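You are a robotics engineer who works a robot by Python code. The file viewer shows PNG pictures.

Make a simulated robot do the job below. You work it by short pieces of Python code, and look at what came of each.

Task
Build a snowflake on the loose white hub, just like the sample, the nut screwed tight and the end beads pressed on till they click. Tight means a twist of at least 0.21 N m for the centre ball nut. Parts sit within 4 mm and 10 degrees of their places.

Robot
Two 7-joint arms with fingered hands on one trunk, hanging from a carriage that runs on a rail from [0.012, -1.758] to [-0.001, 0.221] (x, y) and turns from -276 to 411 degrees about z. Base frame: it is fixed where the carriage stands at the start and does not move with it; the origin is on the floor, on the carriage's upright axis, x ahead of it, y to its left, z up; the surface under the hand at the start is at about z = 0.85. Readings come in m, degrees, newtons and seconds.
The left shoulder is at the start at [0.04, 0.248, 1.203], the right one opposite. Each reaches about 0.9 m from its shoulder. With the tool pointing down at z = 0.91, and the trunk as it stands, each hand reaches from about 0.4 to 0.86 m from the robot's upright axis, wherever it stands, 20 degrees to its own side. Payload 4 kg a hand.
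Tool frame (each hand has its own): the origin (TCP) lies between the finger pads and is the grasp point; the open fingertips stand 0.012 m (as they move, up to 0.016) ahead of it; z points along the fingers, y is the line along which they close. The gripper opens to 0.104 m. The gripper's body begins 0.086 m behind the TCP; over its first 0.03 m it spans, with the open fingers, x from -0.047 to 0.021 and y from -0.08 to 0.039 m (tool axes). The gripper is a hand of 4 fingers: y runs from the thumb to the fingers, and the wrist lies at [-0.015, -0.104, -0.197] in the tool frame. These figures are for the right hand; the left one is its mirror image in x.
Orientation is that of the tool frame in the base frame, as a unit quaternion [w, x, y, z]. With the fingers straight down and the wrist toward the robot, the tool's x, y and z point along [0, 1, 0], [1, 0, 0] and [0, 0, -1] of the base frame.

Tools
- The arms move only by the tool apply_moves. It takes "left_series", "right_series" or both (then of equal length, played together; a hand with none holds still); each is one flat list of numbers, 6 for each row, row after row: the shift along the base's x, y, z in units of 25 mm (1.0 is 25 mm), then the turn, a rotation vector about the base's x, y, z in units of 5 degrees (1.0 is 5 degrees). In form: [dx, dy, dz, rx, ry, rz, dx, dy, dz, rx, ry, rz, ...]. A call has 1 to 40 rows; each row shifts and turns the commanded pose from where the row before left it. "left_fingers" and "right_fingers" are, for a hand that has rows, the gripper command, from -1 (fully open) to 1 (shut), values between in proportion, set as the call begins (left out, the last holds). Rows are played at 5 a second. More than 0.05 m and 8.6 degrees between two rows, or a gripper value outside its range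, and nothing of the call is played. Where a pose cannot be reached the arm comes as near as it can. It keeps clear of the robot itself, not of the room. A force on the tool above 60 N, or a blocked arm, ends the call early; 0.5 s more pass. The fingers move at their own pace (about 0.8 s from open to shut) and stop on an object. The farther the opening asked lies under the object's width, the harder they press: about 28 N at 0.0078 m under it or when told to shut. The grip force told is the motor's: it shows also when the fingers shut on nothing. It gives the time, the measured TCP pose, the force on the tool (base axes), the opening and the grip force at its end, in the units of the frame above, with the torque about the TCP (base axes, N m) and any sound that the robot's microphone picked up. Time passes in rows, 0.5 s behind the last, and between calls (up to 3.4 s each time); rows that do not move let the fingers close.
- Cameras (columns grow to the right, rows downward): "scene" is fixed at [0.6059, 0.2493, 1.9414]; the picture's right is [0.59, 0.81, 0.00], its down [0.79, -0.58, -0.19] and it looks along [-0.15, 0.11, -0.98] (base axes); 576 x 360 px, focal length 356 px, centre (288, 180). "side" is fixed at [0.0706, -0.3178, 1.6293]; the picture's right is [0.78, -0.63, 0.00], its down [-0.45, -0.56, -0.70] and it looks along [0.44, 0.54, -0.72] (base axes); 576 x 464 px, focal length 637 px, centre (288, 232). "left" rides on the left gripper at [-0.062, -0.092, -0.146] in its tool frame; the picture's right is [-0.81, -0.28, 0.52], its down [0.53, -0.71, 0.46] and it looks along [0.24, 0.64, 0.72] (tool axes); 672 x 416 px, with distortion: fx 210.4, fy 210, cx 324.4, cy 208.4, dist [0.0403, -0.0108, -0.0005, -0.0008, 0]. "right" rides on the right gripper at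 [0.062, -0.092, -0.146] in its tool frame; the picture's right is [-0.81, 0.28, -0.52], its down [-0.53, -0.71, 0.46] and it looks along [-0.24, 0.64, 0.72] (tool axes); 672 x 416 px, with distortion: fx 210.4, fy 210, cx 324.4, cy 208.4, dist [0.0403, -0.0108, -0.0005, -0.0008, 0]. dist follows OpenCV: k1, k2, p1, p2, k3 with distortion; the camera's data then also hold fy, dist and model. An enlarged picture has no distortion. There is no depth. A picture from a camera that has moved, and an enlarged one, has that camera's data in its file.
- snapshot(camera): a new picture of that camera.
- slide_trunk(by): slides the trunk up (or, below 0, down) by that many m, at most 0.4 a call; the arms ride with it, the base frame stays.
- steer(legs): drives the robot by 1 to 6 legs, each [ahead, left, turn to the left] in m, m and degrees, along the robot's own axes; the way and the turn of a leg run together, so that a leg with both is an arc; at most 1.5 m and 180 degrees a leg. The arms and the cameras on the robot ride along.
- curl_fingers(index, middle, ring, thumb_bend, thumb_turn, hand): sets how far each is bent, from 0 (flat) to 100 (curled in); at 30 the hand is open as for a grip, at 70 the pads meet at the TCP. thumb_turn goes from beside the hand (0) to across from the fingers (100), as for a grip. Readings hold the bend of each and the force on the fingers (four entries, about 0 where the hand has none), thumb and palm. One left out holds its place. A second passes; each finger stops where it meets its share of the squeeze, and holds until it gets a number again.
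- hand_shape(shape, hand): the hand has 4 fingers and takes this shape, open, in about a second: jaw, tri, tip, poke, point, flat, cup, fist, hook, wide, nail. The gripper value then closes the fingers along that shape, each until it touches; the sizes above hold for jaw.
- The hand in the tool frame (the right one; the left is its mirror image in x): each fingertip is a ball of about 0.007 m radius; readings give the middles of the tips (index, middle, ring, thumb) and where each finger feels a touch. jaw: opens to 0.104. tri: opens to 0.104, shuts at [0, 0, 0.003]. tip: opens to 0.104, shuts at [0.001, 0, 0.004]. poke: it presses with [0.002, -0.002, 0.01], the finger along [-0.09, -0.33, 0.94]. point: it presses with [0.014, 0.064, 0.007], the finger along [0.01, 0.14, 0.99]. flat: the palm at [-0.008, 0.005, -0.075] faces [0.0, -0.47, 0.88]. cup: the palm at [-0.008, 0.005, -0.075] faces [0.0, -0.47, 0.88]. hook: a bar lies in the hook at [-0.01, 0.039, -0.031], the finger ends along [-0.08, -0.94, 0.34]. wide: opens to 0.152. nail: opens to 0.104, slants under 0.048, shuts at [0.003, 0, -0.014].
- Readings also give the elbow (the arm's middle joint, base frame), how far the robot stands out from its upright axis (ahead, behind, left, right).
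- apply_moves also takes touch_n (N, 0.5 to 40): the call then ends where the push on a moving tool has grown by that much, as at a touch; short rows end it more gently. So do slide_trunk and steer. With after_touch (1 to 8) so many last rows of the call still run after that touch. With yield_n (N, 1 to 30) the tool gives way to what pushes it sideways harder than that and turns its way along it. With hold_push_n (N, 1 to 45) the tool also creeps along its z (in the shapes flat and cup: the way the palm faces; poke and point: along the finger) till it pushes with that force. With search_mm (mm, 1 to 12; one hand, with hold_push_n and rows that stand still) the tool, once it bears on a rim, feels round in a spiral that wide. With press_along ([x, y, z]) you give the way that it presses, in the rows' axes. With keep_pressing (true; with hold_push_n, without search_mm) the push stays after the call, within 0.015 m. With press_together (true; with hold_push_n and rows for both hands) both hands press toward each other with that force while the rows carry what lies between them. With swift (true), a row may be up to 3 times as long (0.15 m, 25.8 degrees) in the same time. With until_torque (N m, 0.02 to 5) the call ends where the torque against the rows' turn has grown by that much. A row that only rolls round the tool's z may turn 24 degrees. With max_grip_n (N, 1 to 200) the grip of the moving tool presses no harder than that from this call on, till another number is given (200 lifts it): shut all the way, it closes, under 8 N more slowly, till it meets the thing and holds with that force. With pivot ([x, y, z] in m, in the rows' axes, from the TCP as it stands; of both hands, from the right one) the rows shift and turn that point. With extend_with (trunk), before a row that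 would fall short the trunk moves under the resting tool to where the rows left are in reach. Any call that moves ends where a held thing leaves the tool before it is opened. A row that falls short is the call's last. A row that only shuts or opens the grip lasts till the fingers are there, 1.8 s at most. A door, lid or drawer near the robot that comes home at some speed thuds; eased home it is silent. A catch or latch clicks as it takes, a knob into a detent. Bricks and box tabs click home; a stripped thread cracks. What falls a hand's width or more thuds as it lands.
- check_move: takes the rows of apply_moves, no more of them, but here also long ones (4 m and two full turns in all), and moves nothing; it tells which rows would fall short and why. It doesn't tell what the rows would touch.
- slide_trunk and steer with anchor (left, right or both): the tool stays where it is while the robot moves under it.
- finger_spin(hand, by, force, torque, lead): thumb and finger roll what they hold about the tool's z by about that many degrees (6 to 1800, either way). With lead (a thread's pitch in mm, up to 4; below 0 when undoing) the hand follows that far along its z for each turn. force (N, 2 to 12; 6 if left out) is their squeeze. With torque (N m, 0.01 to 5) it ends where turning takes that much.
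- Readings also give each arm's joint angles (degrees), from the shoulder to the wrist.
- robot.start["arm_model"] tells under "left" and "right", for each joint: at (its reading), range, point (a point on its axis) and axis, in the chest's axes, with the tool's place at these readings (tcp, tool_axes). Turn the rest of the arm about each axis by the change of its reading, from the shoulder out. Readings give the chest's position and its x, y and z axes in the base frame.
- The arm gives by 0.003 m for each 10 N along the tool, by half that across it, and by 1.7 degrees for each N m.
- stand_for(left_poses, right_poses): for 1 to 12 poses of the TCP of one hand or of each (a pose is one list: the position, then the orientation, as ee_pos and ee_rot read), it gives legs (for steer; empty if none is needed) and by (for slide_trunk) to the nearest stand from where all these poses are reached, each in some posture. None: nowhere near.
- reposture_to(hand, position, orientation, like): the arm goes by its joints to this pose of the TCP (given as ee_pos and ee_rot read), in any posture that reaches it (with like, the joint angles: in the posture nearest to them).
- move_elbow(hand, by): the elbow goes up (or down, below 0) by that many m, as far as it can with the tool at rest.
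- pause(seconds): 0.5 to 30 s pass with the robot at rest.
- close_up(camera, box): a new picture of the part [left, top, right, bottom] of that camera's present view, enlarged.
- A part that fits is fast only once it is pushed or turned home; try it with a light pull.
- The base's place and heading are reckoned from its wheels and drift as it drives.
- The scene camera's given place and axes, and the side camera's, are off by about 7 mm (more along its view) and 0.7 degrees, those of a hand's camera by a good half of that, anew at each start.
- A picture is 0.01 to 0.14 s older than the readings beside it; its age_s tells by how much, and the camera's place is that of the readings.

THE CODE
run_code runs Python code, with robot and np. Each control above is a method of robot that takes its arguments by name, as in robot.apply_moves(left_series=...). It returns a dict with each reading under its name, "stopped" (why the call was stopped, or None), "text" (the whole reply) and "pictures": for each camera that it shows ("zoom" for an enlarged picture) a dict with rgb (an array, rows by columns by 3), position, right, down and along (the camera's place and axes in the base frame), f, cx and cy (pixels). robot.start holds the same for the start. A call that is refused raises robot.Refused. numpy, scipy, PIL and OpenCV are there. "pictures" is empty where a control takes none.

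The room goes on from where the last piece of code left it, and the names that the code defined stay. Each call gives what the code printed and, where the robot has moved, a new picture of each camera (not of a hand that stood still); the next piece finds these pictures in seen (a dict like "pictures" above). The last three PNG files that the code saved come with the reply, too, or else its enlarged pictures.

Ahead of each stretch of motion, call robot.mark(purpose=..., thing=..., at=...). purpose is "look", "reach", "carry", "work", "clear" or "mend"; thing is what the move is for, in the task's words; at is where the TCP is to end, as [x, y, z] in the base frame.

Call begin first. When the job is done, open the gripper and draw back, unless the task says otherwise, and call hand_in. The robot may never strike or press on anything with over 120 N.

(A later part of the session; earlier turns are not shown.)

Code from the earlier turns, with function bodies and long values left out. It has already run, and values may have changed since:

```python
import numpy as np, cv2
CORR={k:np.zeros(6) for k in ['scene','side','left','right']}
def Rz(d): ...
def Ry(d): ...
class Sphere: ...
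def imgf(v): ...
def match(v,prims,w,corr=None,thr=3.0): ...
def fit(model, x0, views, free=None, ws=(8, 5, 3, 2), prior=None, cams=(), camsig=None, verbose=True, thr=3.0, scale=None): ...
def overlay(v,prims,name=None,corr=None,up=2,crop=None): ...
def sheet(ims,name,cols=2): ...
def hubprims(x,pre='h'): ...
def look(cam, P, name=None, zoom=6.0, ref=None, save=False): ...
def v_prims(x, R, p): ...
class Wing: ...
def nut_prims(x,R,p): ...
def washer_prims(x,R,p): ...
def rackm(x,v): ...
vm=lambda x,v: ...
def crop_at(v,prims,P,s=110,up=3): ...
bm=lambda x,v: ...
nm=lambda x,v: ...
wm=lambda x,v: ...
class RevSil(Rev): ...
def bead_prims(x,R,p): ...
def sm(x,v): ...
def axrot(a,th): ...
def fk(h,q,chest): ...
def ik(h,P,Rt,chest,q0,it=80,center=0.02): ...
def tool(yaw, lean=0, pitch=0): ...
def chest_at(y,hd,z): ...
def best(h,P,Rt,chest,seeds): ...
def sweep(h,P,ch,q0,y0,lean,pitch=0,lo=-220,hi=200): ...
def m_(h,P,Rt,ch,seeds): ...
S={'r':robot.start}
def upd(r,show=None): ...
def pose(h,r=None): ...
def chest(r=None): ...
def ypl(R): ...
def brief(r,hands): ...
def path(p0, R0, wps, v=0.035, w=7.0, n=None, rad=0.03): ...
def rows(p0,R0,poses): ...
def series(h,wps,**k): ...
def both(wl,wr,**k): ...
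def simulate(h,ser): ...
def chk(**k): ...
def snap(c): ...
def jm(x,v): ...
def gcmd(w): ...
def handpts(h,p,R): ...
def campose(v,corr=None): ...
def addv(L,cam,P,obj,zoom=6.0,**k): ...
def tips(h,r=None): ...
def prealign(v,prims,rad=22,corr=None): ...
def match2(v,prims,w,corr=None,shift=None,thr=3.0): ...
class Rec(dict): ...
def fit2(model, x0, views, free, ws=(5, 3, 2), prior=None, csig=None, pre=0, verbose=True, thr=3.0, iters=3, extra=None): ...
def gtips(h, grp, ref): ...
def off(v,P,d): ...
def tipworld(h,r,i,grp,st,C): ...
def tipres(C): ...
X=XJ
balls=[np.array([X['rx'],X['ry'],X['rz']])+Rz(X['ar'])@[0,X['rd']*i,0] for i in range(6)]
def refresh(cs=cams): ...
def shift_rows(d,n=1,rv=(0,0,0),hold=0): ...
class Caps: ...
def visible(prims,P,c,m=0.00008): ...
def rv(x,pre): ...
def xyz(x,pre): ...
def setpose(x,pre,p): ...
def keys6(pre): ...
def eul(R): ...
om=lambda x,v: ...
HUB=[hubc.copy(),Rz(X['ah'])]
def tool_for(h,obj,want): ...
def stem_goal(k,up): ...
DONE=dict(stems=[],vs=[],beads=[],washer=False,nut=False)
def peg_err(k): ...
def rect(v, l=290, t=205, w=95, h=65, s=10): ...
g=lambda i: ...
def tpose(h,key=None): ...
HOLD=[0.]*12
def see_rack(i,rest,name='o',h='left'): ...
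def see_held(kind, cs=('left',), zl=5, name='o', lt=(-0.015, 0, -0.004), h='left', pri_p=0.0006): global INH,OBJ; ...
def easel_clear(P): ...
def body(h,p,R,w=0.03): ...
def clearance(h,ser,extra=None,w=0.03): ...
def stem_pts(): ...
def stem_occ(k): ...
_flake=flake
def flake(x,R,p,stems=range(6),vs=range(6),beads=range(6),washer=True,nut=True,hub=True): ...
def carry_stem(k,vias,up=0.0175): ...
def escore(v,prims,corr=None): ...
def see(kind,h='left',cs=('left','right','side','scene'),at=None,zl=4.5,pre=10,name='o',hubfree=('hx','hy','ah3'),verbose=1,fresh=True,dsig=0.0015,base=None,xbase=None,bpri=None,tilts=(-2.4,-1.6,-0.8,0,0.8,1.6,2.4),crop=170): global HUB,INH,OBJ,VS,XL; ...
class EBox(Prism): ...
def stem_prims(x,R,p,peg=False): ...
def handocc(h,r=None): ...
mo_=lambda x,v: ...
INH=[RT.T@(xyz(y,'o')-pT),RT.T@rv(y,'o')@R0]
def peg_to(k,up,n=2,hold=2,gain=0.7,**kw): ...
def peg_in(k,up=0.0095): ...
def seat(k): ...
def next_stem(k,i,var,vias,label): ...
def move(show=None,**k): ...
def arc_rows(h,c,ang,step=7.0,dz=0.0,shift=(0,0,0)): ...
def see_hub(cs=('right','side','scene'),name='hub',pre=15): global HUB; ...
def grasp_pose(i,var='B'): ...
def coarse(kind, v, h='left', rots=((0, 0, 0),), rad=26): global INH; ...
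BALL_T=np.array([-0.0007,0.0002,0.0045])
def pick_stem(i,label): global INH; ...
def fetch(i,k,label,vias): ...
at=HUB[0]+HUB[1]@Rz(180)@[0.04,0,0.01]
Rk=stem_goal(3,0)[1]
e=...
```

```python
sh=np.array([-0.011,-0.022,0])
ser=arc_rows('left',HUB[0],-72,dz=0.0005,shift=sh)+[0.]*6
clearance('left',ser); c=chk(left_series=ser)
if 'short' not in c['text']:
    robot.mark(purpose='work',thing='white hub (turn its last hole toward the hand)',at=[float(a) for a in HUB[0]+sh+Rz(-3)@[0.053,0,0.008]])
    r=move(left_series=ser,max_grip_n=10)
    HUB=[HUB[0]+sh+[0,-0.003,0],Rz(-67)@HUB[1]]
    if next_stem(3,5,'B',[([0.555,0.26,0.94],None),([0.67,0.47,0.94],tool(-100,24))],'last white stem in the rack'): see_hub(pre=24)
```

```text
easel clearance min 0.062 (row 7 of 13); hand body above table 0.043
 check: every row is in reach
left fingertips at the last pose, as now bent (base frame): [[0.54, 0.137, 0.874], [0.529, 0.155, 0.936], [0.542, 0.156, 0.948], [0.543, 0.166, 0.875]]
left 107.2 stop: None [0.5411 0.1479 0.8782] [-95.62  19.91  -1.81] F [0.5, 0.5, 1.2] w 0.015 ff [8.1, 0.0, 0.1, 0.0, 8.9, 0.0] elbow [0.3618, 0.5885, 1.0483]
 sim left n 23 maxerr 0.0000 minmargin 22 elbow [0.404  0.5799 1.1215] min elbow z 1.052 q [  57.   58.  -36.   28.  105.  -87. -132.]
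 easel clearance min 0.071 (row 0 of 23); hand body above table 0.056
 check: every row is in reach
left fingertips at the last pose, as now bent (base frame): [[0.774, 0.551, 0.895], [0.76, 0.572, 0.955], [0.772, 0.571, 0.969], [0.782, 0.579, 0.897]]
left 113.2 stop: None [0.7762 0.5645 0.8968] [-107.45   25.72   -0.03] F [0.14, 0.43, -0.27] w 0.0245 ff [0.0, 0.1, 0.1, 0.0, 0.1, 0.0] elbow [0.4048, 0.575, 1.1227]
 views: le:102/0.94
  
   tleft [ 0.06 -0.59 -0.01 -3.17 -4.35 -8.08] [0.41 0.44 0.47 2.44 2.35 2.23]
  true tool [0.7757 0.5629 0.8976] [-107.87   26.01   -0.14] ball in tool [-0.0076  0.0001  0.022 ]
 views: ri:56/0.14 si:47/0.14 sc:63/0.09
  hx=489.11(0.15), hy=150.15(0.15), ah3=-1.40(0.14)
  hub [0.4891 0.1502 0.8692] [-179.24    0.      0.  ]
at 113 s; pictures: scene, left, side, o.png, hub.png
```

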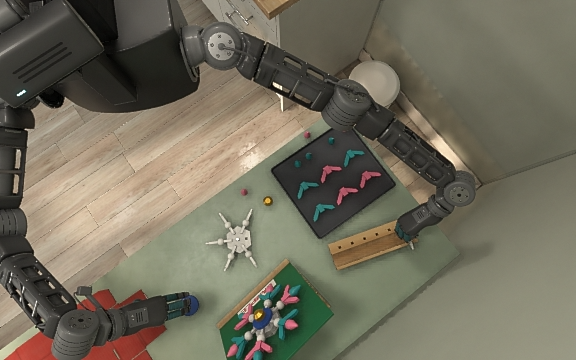

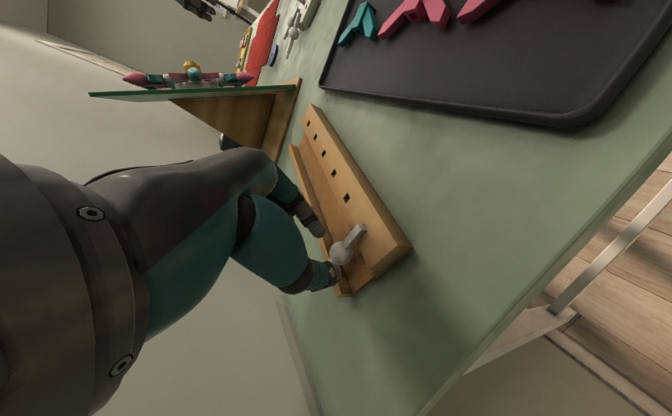

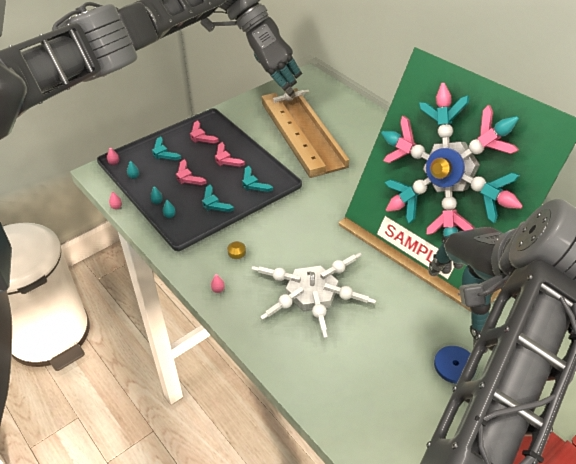

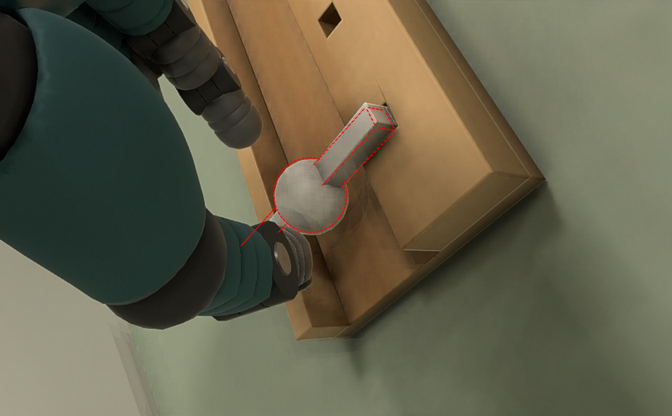

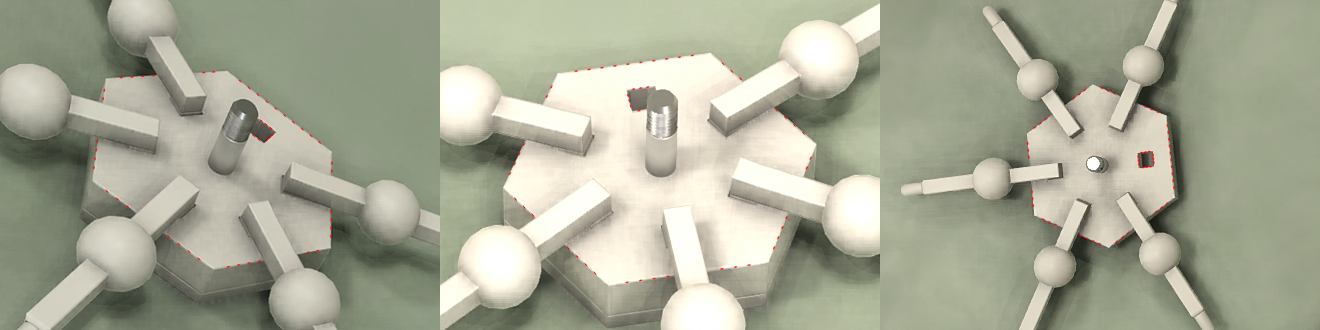

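```python
refresh(); vs_=[look('left',balls[5]+Rz(X['ar'])@[-0.008,0,0],zoom=4),look('side',balls[5]),look('scene',balls[5]),look('right',balls[5])]
for v in vs_: v['grp']='t'+v['cam']
CORR.pop('tleft',None); occ=handocc('left'); x=dict(X); setpose(x,'o',balls[5])
m=lambda x,v: stem_prims(x,Rz(X['ar']+x['ao3']),xyz(x,'o'))+occ
x,_=fit2(m,x,vs_[1:],['ox','oy','ao3'],ws=(6,4,3,2))
x,c_=fit2(m,x,vs_,['ox','oy','ao3'],ws=(6,4,3,2),csig={'tleft':np.array([.0007]*3+[.003]*3)},verbose=2); CORR.update(c_)
print(xyz(x,'o')-balls[5])
sheet([crop_at(v,m(x,v),balls[5],s=150,up=2) for v in vs_],'o')
S5=(xyz(x,'o'),X['ar']+x['ao3'])
```

```text
views: si:150/0.5 sc:40/0.38 ri:161/0.49
  ox=777.80(0.07), oy=564.25(0.05), ao3=3.76(0.12)
 views: le:114/0.36 si:149/0.47 sc:40/0.42 ri:161/0.49
  ox=777.76(0.07), oy=564.26(0.05), ao3=3.83(0.10)
   tleft [ 0.52 -1.44 -1.12 -1.66  0.83 -2.07] [0.38 0.4  0.42 2.43 2.22 2.07]
[-0.0006  0.0024  0.    ]
at 113 s; pictures: o.png
```

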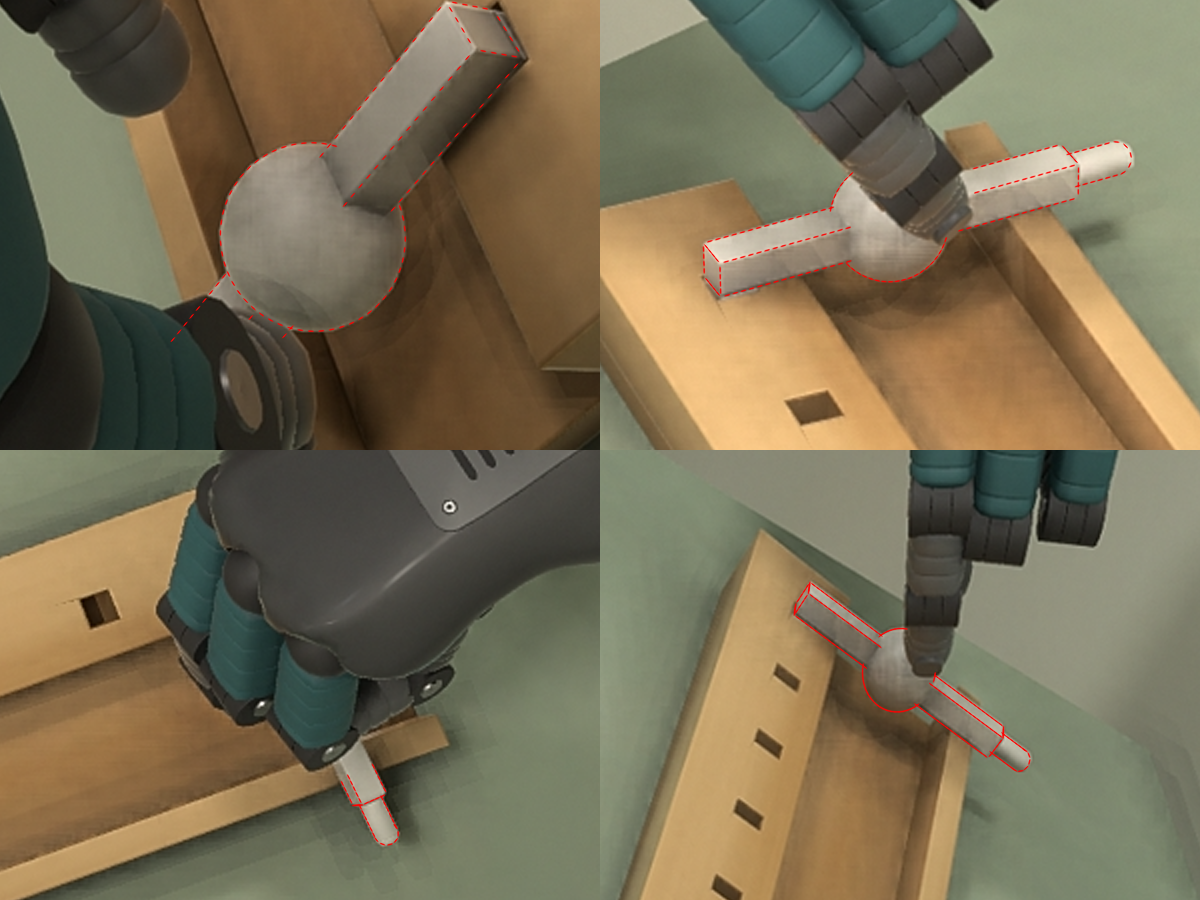

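```python
balls[5]=S5[0]; X['ar']=S5[1]
_mv=move
def move(show=None,**k):
    if FIRST.get('open') is not None and 'left_fingers' not in k and 'left_series' in k: k['left_fingers']=FIRST.pop('open')
    return _mv(show,**k)
FIRST={'open':gcmd(0.031)}
fetch(5,4,'last white stem in the rack',[([0.66,0.46,0.945],tool(-80,24))])
move=_mv
```

```text
left 114.6 stop: None [0.7767 0.5666 0.8817] [-107.11   25.82    0.03] F [-0.23, 0.04, -0.19] w 0.0276 ff [0.0, 0.0, 0.1, 0.0, 0.0, 0.0] elbow [0.413, 0.565, 1.124]
 views: le:120/0.31
  
   tleft [ 0.17 -0.78 -0.91 -1.04 -0.55 -2.59] [0.35 0.4  0.41 2.48 2.13 2.01]
  true tool [0.7766 0.5655 0.881 ] [-107.24   25.87   -0.02] ball in tool [-0.0015  0.0008  0.0065]
left 115.4 stop: None [0.7775 0.5664 0.8794] [-107.6    25.85    0.02] F [0.1, 0.0, 0.1] w 0.0276 ff [0.0, 0.0, 0.1, 0.0, 0.0, 0.0] elbow [0.419, 0.5572, 1.127]
 views: le:122/0.38
  
   tleft [ 0.43 -1.28 -1.46 -0.89 -0.66 -4.09] [0.35 0.39 0.41 2.48 2.11 2.  ]
  true tool [0.7775 0.5647 0.8781] [-107.81   25.9    -0.02] ball in tool [-0.0012  0.0003  0.0034]
left 115.9 stop: None [0.7773 0.5664 0.8798] [-107.6    25.85    0.02] F [-0.3, -0.9, 0.0] w 0.0276 ff [0.0, 0.1, 0.0, 0.0, 0.0, 0.0] elbow [0.4152, 0.5597, 1.1231]
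left 117.2 stop: None [0.7771 0.5661 0.8806] [-107.3    25.74   -0.18] F [-0.17, -0.08, -0.05] w 0.0145 ff [7.1, 0.0, 0.1, 0.0, 6.9, 0.0] elbow [0.4133, 0.5627, 1.124]
  touch [[-0.0009, 0.0111, 0.0058], None, None, [-0.0003, -0.0094, 0.005]]
left 118.2 stop: None [0.777  0.5671 0.9103] [-107.23   25.71    0.04] F [-0.2, 0.0, 0.5] w 0.0145 ff [6.9, 0.0, 0.0, 0.1, 7.1, 0.0] elbow [0.4033, 0.5854, 1.1261]
 views: le:122/0.32
  ox=777.09(0.12), oy=565.57(0.20), oz=906.57(0.18), ao1=2.19(0.30), ao2=-0.95(0.21), ao3=-0.71(0.20)
  held: in tool [-0.0011  0.0014  0.0036] ypr [-13.64  -0.23   2.42]
 sim left n 21 maxerr 0.6113 minmargin 0 elbow [0.4175 0.561  1.2744] min elbow z 1.119 q [ -66.  123.   64.  144.  164.  108. -100.]
 easel clearance min 0.077 (row 13 of 21); hand body above table 0.061
 check: every row is in reach
left fingertips at the last pose, as now bent (base frame): [[0.526, 0.19, 0.892], [0.498, 0.185, 0.951], [0.502, 0.196, 0.965], [0.5, 0.206, 0.892]]
left 122.8 stop: None [0.5106 0.1976 0.8966] [-32.04  25.86  -2.48] F [-0.06, -0.17, -0.21] w 0.0141 ff [6.4, 0.0, 0.0, 0.0, 6.6, 0.0] elbow [0.3304, 0.5306, 0.9741]
  coarse [3.19 3.81 3.77] [-0.0024 -0.0006  0.0055] [63.78  0.35 -1.22]
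 views: le:152/0.22 ri:186/0.31 si:167/0.37
  ox=512.94(0.21), oy=198.58(0.22), oz=890.82(0.16), ao1=-0.13(0.18), ao2=-1.14(0.21), ao3=0.37(0.09), odep=-0.94(0.69), hx=489.07(0.21), hy=150.12(0.21), ah3=0.02(0.15)
  search 1.0 mm 0.8 deg (score 3.55 vs mean 2.14); hub [0.4891 0.1501 0.8692] [-179.22    0.      0.  ] in tool [-0.002   0.0001  0.0068]
  peg foot off (mm; out, side, up from seated): [ 0.65  0.46 18.07] ypr [ 3.38 -0.09 -2.39]
at 123 s; pictures: scene, left, side, o.png
```

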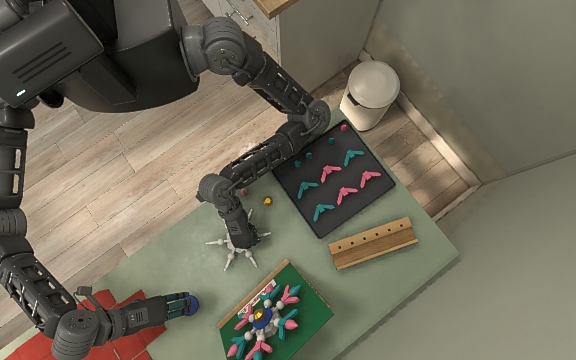

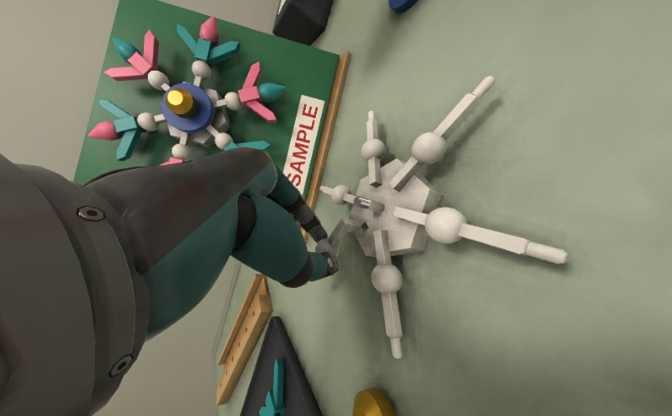

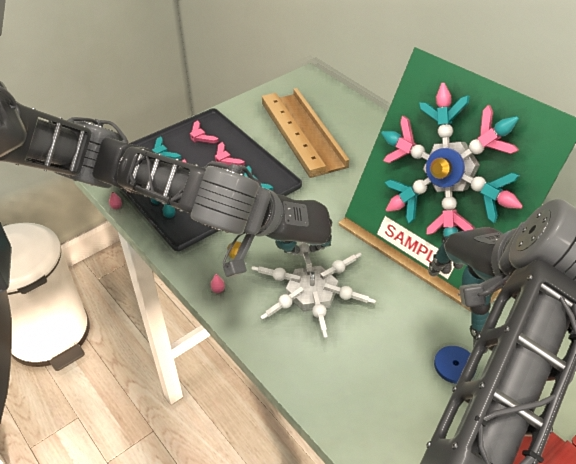

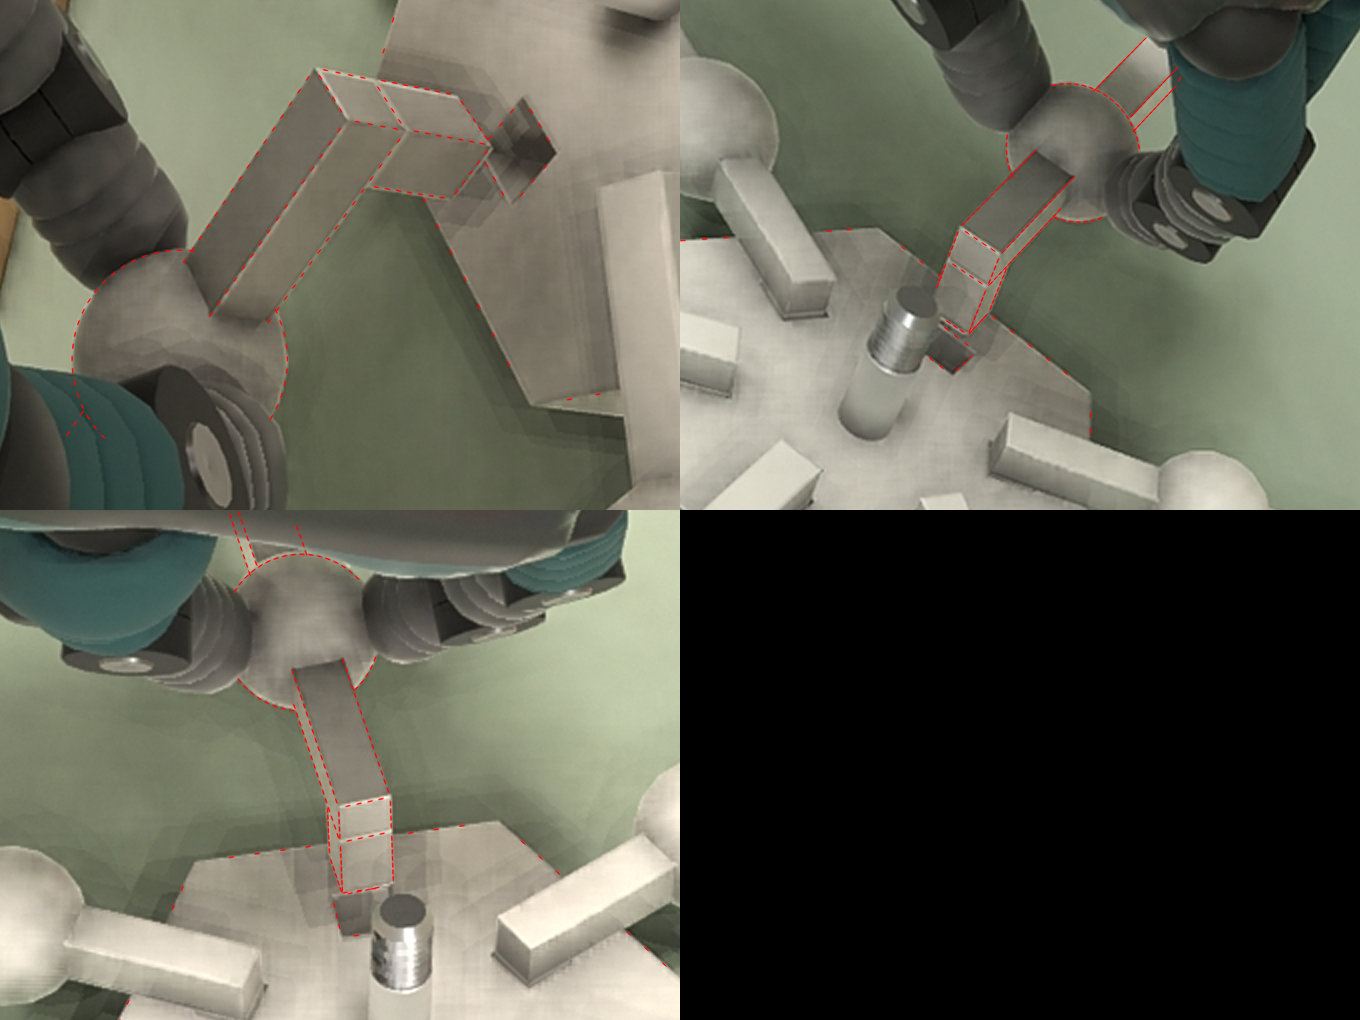

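```python
at=HUB[0]+HUB[1]@Rz(240)@[0.04,0,0.01]; Rk=stem_goal(4,0)[1]
r=peg_to(4,0.0122,gain=0.85,max_grip_n=6)
x=see('stem',cs=('left','right','side'),at=at,verbose=0); e=peg_err(4)
```

```text
peg foot off (mm; out, side, up from seated): [ 0.65  0.46 18.07] ypr [ 3.38 -0.09 -2.39]
left 123.8 stop: None [0.5117 0.1953 0.8907] [-35.38  25.63  -0.76] F [-0.14, -0.25, -0.26] w 0.0134 ff [5.0, 0.0, 0.0, 0.0, 4.9, 0.0] elbow [0.3323, 0.5338, 0.9731]
  search 1.2 mm 0.0 deg (score 3.60 vs mean 2.20); hub [0.4891 0.1501 0.8692] [-179.2    0.     0. ] in tool [-0.0002  0.0016  0.0073]
  peg foot off (mm; out, side, up from seated): [ 0.15 -0.32 11.49] ypr [ 1.67  0.34 -0.12]
at 124 s; pictures: scene, left, side, o.png
```

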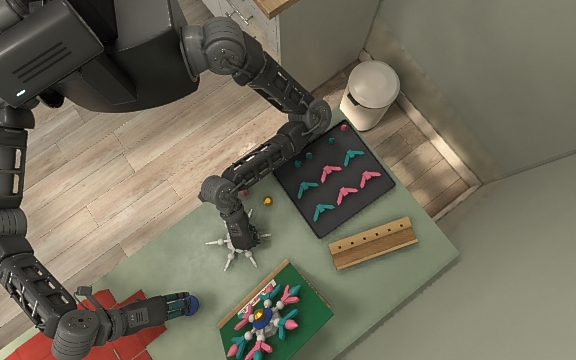

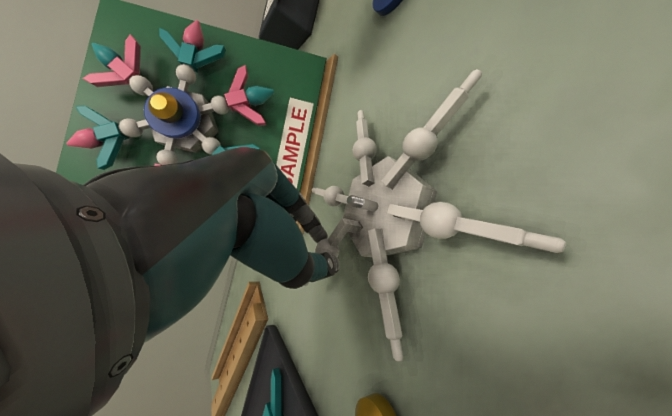

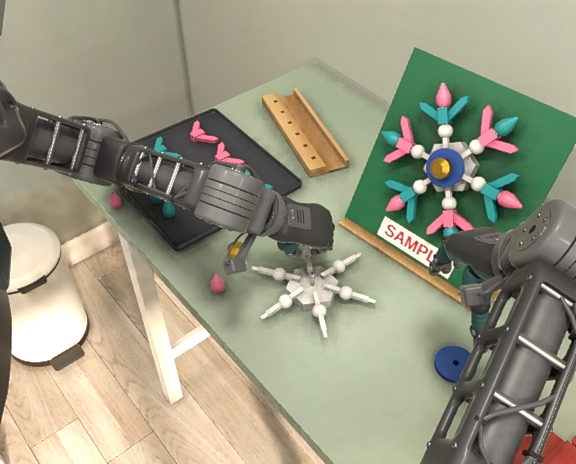

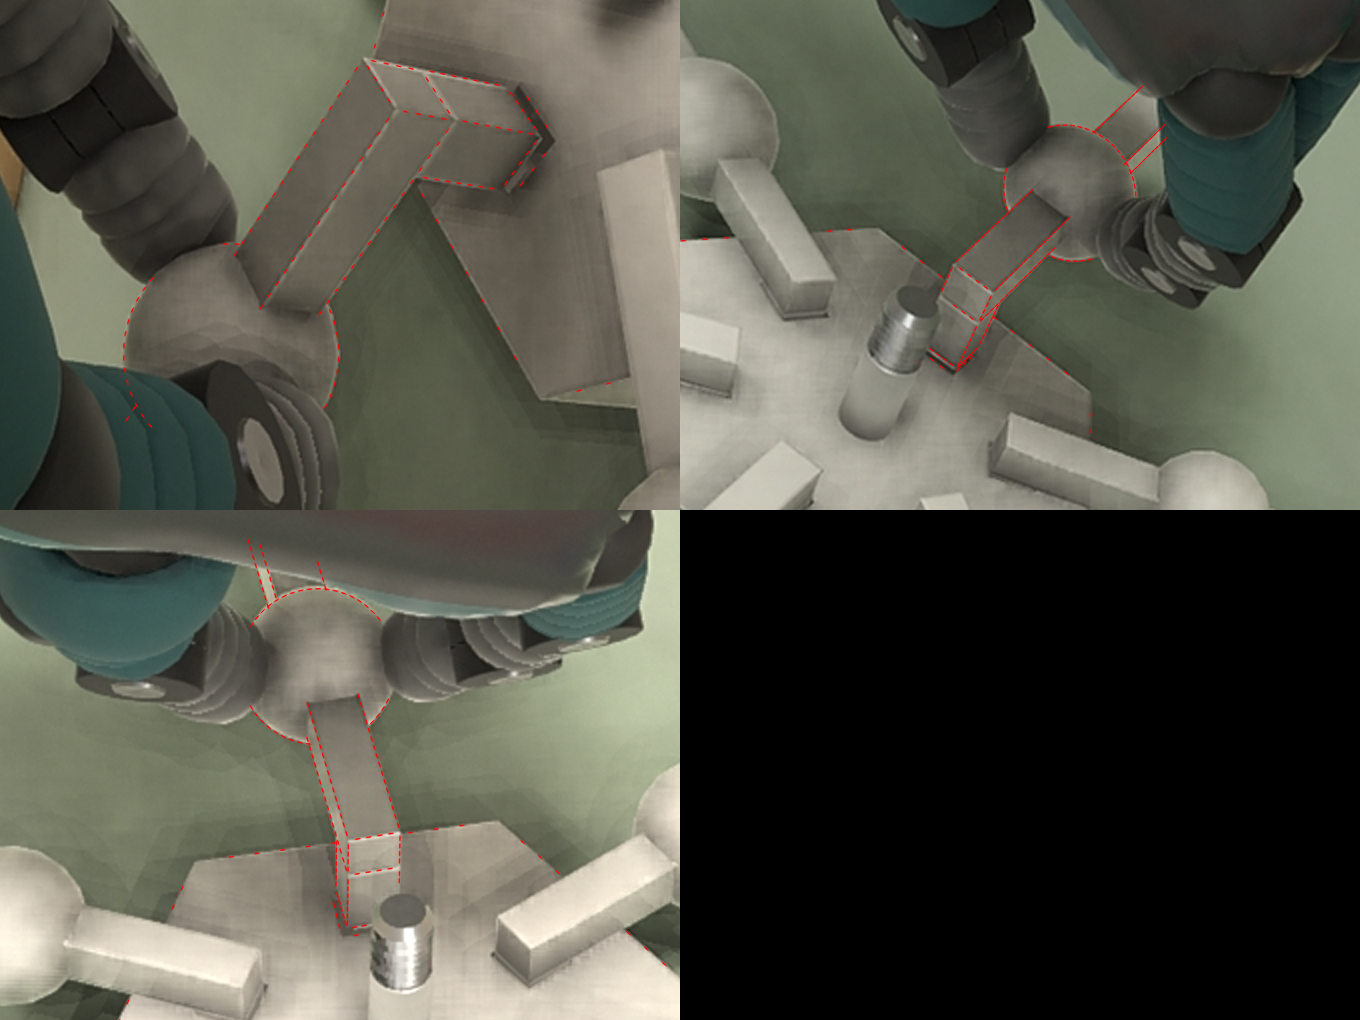

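```python
r=move(left_series=shift_rows(Rk@[-0.0001,0.0001,-0.0028],2,hold=2),touch_n=2.5)
x=see('stem',cs=('left','right','side'),at=at,verbose=0,name=None); e=peg_err(4)
if e[2]<0.0098: e=seat(4)
```

```text
left 124.7 stop: None [0.5122 0.1954 0.8865] [-35.3   25.67  -0.67] F [0.17, 0.18, 0.5] w 0.0133 ff [4.9, 0.1, 0.0, 0.1, 4.9, 0.0] elbow [0.3337, 0.533, 0.9695]
  search -0.6 mm 0.0 deg (score 3.75 vs mean 2.24); hub [0.4891 0.1501 0.8692] [-179.13    0.      0.  ] in tool [-0.0007  0.0003  0.0067]
  peg foot off (mm; out, side, up from seated): [0.09 0.11 8.14] ypr [1.08 0.9  0.5 ]
  peg foot off (mm; out, side, up from seated): [0.09 0.11 8.14] ypr [1.08 0.9  0.5 ]
left 125.9 stop: None [0.5132 0.1945 0.8773] [-35.38  25.63  -0.76] F [0.1, 0.7, 1.0] w 0.0133 ff [5.0, 0.1, 0.1, 0.1, 5.0, 0.1] elbow [0.3274, 0.5385, 0.9721]
  search -1.2 mm 0.8 deg (score 3.42 vs mean 2.25); hub [0.4892 0.1502 0.8692] [-179.15    0.      0.  ] in tool [ 0.0005 -0.0007  0.0059]
  peg foot off (mm; out, side, up from seated): [-0.1  -0.51  0.39] ypr [ 1.02  2.13 -1.2 ]
at 126 s; pictures: scene, left, side, seat.png
```

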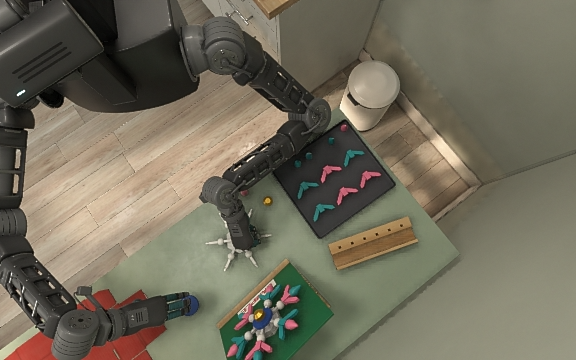

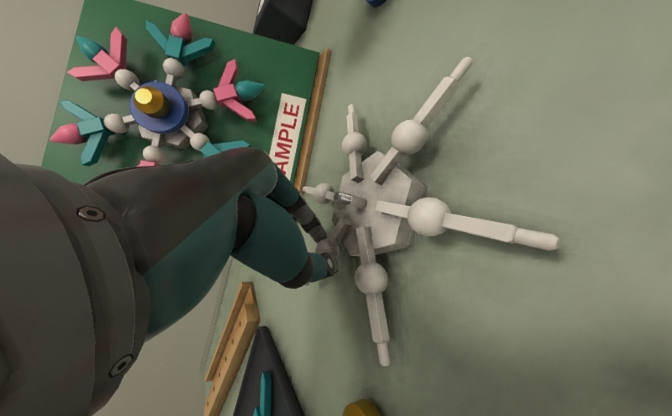

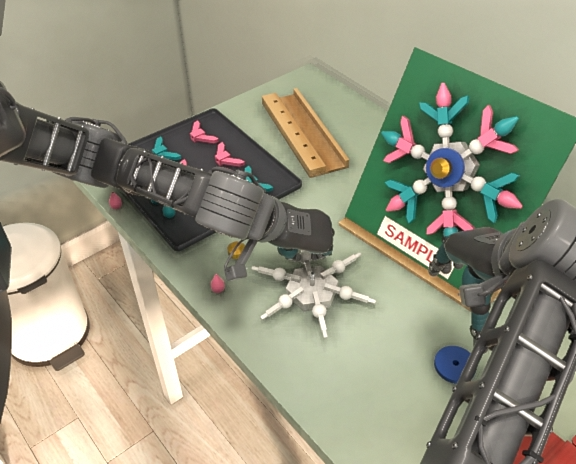

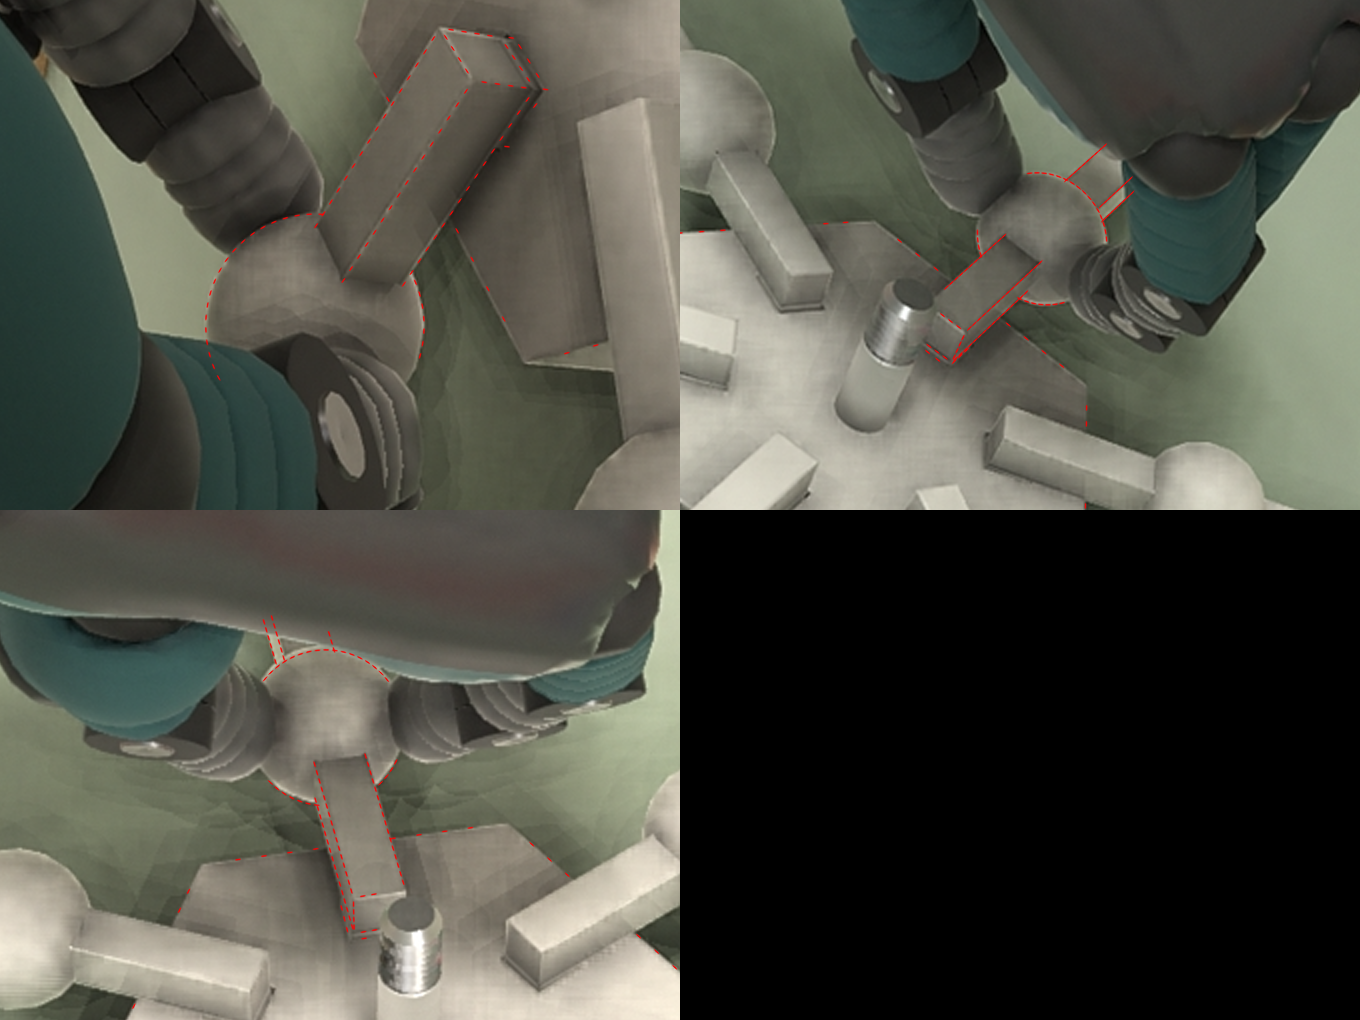

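```python
DONE['stems']=list(range(6))
p,R=pose('left')
robot.mark(purpose='clear',thing='last white stem',at=[float(a) for a in p+[0,0,0.12]])
r=move(left_series=[0.]*6,left_fingers=gcmd(0.029),show=[])
r=upd(robot.slide_trunk(by=0.12))
robot.mark(purpose='reach',thing='blue washer',at=[X['wx'],X['wy'],0.861])
r=upd(robot.hand_shape(shape='tri',hand='right'))
print(r['chest position'],r['right_fingertips'],r['right_ee_pos'],r['left_ee_pos'])
def stems_model(x,R,p,ks=range(6)):
    pr=[]
    for k in ks:
        Rk=R@Rz(60*k); Rs_=Rk@Rz(x['ay%d'%k])@Ry(x['ap%d'%k])
        piv=p+Rk@[x['dball']+X['pc'],0,0.0035+x['u%d'%k]]
        pr+=stem_prims(x,Rs_,piv-Rs_@[X['pc'],0,0])
    return pr
ST={}
for k in range(6): ST.update({'ay%d'%k:0.,'ap%d'%k:2.,'u%d'%k:0.0005})
def see_stems(cs=('scene','side','right','left'),name='o',pre=8):
    global HUB
    refresh(cs); vs_=[look(c,HUB[0],zoom=4.5 if c in('scene','side') else 3) for c in cs]; occ=handocc('left')+handocc('right')
    for v in vs_: v['grp']='t'+v['cam']; CORR.pop(v['grp'],None)
    x=dict(X); x.update(ST); setpose(x,'h',HUB[0]); H0=HUB[1]
    m=lambda x,v: _flake(x,rv(x,'h')@H0,xyz(x,'h'),[],[],[],DONE['washer'],DONE['nut'])[:1 if not DONE['washer'] else None]+stems_model(x,rv(x,'h')@H0,xyz(x,'h'))+occ
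    cs_={v['grp']:(np.array([.0008]*3+[.003]*3) if v['cam'] in('left','right') else np.array([.00015]*3+[.0001]*3)) for v in vs_}
    x,c_=fit2(m,x,vs_,['hx','hy','ah3']+list(ST),ws=(7,5,3,2),pre=pre,csig=cs_,prior={k:(0.0003,0.001) for k in ST if k[0]=='u'},verbose=0); CORR.update(c_)
    HUB=[xyz(x,'h'),rv(x,'h')@H0]; ST.update({k:x[k] for k in ST})
    print('  hub',HUB[0],eul(HUB[1]),'\n  yaw',np.round([ST['ay%d'%k] for k in range(6)],1),'droop',np.round([ST['ap%d'%k] for k in range(6)],1),'lift mm',np.round([ST['u%d'%k]*1000 for k in range(6)],1))
    if name: sheet([overlay(v,m(x,v),up=1) for v in vs_],name)
see_stems()
```

```text
[-0.0014, 0.1992, 1.3229] [[0.0096, 0.0581, 0.0037], [-0.0101, 0.0587, 0.0036], [-0.0253, -0.0076, -0.0493], [0.0, -0.0593, 0.0016]] [0.5208, -0.0774, 1.1401] [0.5146, 0.1962, 0.9982]
  hub [0.4894 0.1507 0.8692] [-179.05    0.      0.  ] 
  yaw [-0.  -0.2 -0.3 -1.6  0.3  0.2] droop [2.7 2.7 2.5 1.8 2.5 2.3] lift mm [0.2 0.2 0.3 0.2 0.8 0.3]
at 130 s; pictures: scene, right, left, side, o.png
```

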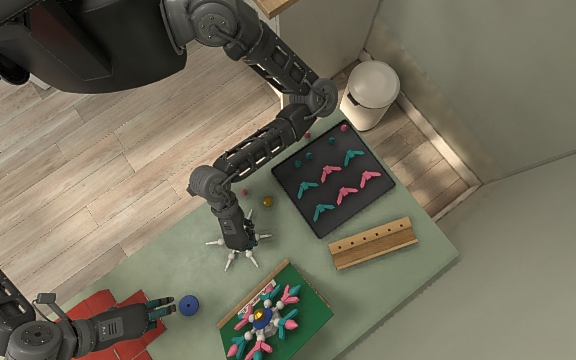

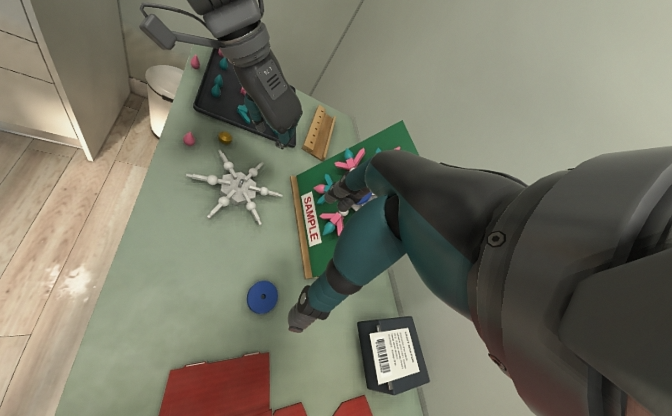

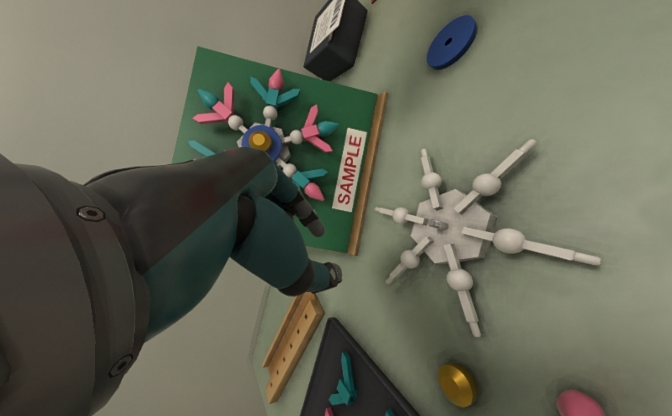

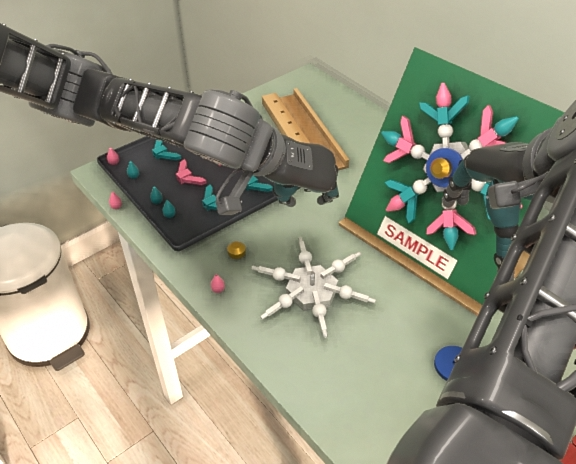

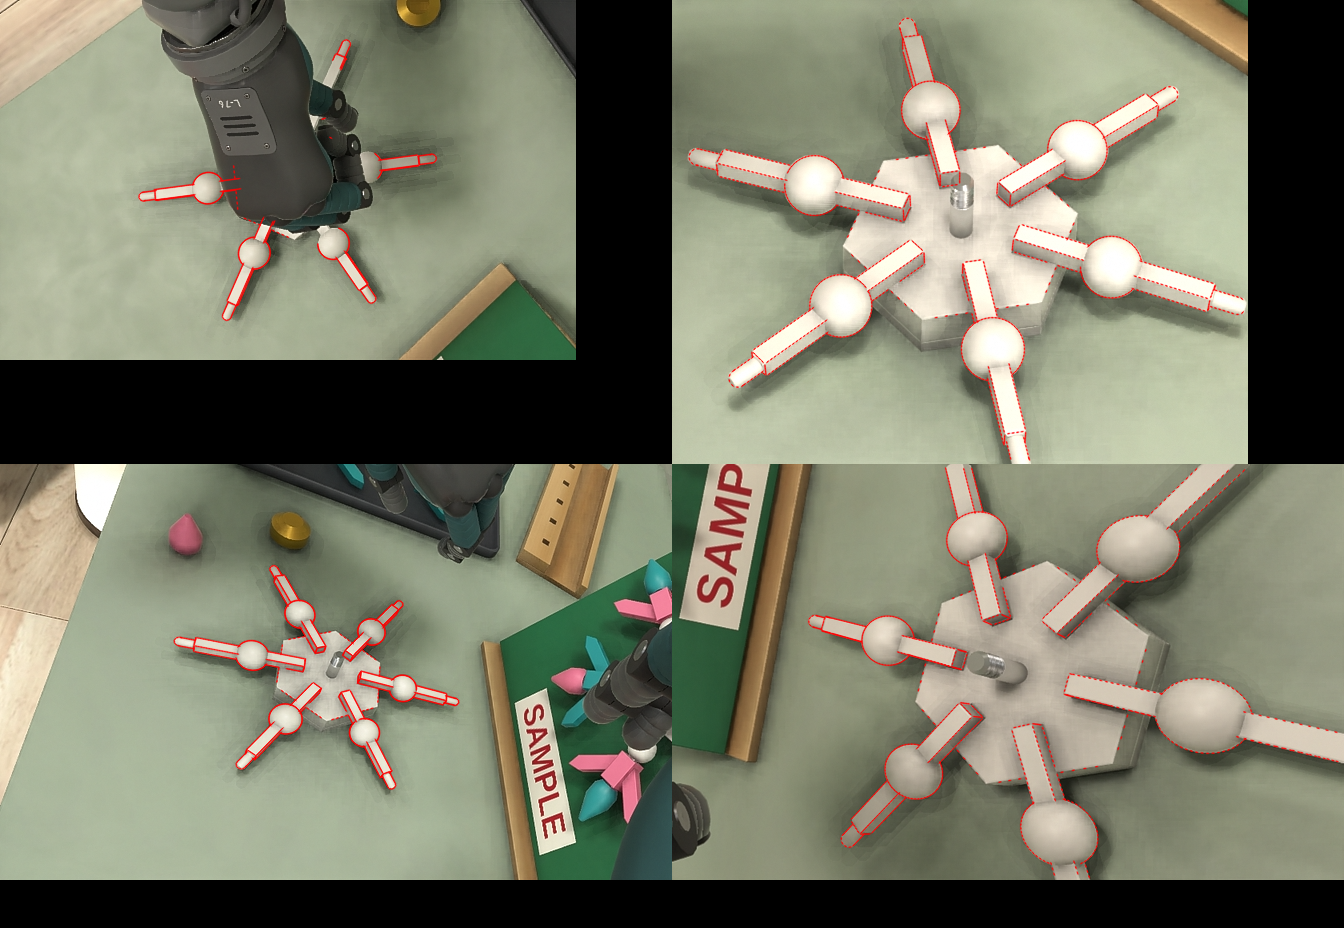

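```python
WP=np.array([X['wx'],X['wy'],X['zt']]); NP=np.array([X['nx'],X['ny'],X['zt']])
RW=tool(31,0); RN=tool(-59,0)
NUT_T=np.array([-0.0007,0.0002,0.0045+0.0105])   # nut base in the left tool frame
WAS_T=np.array([0.0,0.0009,0.0105])
pw=WP-RW@WAS_T; pn=NP-RN@NUT_T
ser=both([(pn+[0.01,-0.02,0.085],RN),(pn+[0,0,0.028],RN)],[(pw+[-0.012,0,0.08],RW),(pw+[0,0,0.022],RW)],v=0.032)
ser={k:v+HOLD for k,v in ser.items()}
clearance('right',ser['right_series'],w=0.07); c=chk(**ser)
if 'short' not in c['text']:
    robot.mark(purpose='reach',thing='blue washer (right hand) and gold ball nut (left hand)',at=[float(a) for a in pw])
    r=move(left_fingers=gcmd(0.040),right_fingers=gcmd(0.072),**ser)
    print(r['right_fingertips'],r['left_fingertips'])
def see_loose(h,prims,at,zoom=4,name=None,pre=14,others=()):
    refresh([h]); v=look(h,at,zoom=zoom); v['grp']='t'+h; v['wmul']=1.2; CORR.pop('t'+h,None); occ=handocc(h)
    m=lambda x,v: prims+occ
    x,c_=fit2(m,X,[v],[],ws=(5,3,2),pre=pre,csig={'t'+h:np.array([.0007]*3+[.003]*3)},verbose=2); CORR.update(c_)
    if name: overlay(v,m(X,v)+[Sphere(tpose(h)[0]+tpose(h)[1]@np.array(t),0.0068) for t in S['r'][h+'_fingertips']],name,up=1)
    return tpose(h)
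p,R=see_loose('right',washer_prims(X,np.eye(3),WP),WP,zoom=3,name='o'); print('washer in tool',R.T@(WP-p))
p,R=see_loose('left',nut_prims(X,np.eye(3),NP),NP+[0,0,0.01],name='o2'); print('nut in tool',R.T@(NP-p))
```

```text
easel clearance min 0.071 (row 9 of 12); hand body above table 0.051
 check: every row is in reach
left fingertips at the last pose, as now bent (base frame): [[0.456, 0.271, 0.89], [0.45, 0.297, 0.942], [0.463, 0.308, 0.95], [0.434, 0.308, 0.891]]
right fingertips at the last pose, as now bent (base frame): [[0.601, -0.043, 0.881], [0.611, -0.058, 0.88], [0.562, -0.106, 0.935], [0.505, -0.11, 0.882]]
left 133.1 stop: None [0.4442 0.2887 0.8949] [-59.26   0.     0.  ] F [-0.05, 0.01, -0.08] w 0.0365 ff [0.0, 0.1, 0.0, 0.0, 0.1, 0.0] elbow [0.2797, 0.6873, 1.2298]
right 133.1 stop: None [ 0.5567 -0.0792  0.8835] [30.82  0.31 -0.09] F [0.35, 0.25, -0.34] w 0.0719 ff [0.0, 0.0, 0.0, 0.0, 0.0, 0.1] elbow [0.1371, -0.2286, 1.1502]
[[0.0097, 0.0434, 0.0043], [-0.0096, 0.0436, 0.0039], [-0.025, -0.0066, -0.0553], [0.0004, -0.0444, 0.0027]] [[0.0005, 0.0269, 0.0038], [0.0092, -0.0042, -0.0475], [0.0258, -0.007, -0.0561], [-0.0001, -0.0283, 0.0032]]
 views: ri:72/0.17
  
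   tright [ 0.1   0.62  1.32  1.83 -4.99  1.32] [0.37 0.46 0.45 2.4  2.12 2.78]
washer in tool [-0.001  -0.0006  0.0342]
 views: le:54/0.09
  
   tleft [ 0.59 -0.5   0.29 -1.72 -2.11 -0.45] [0.43 0.45 0.44 2.36 2.19 2.79]
nut in tool [ 0.0015 -0.0014  0.0443]
at 133 s; pictures: scene, right, left, side, o.png, o2.png
```

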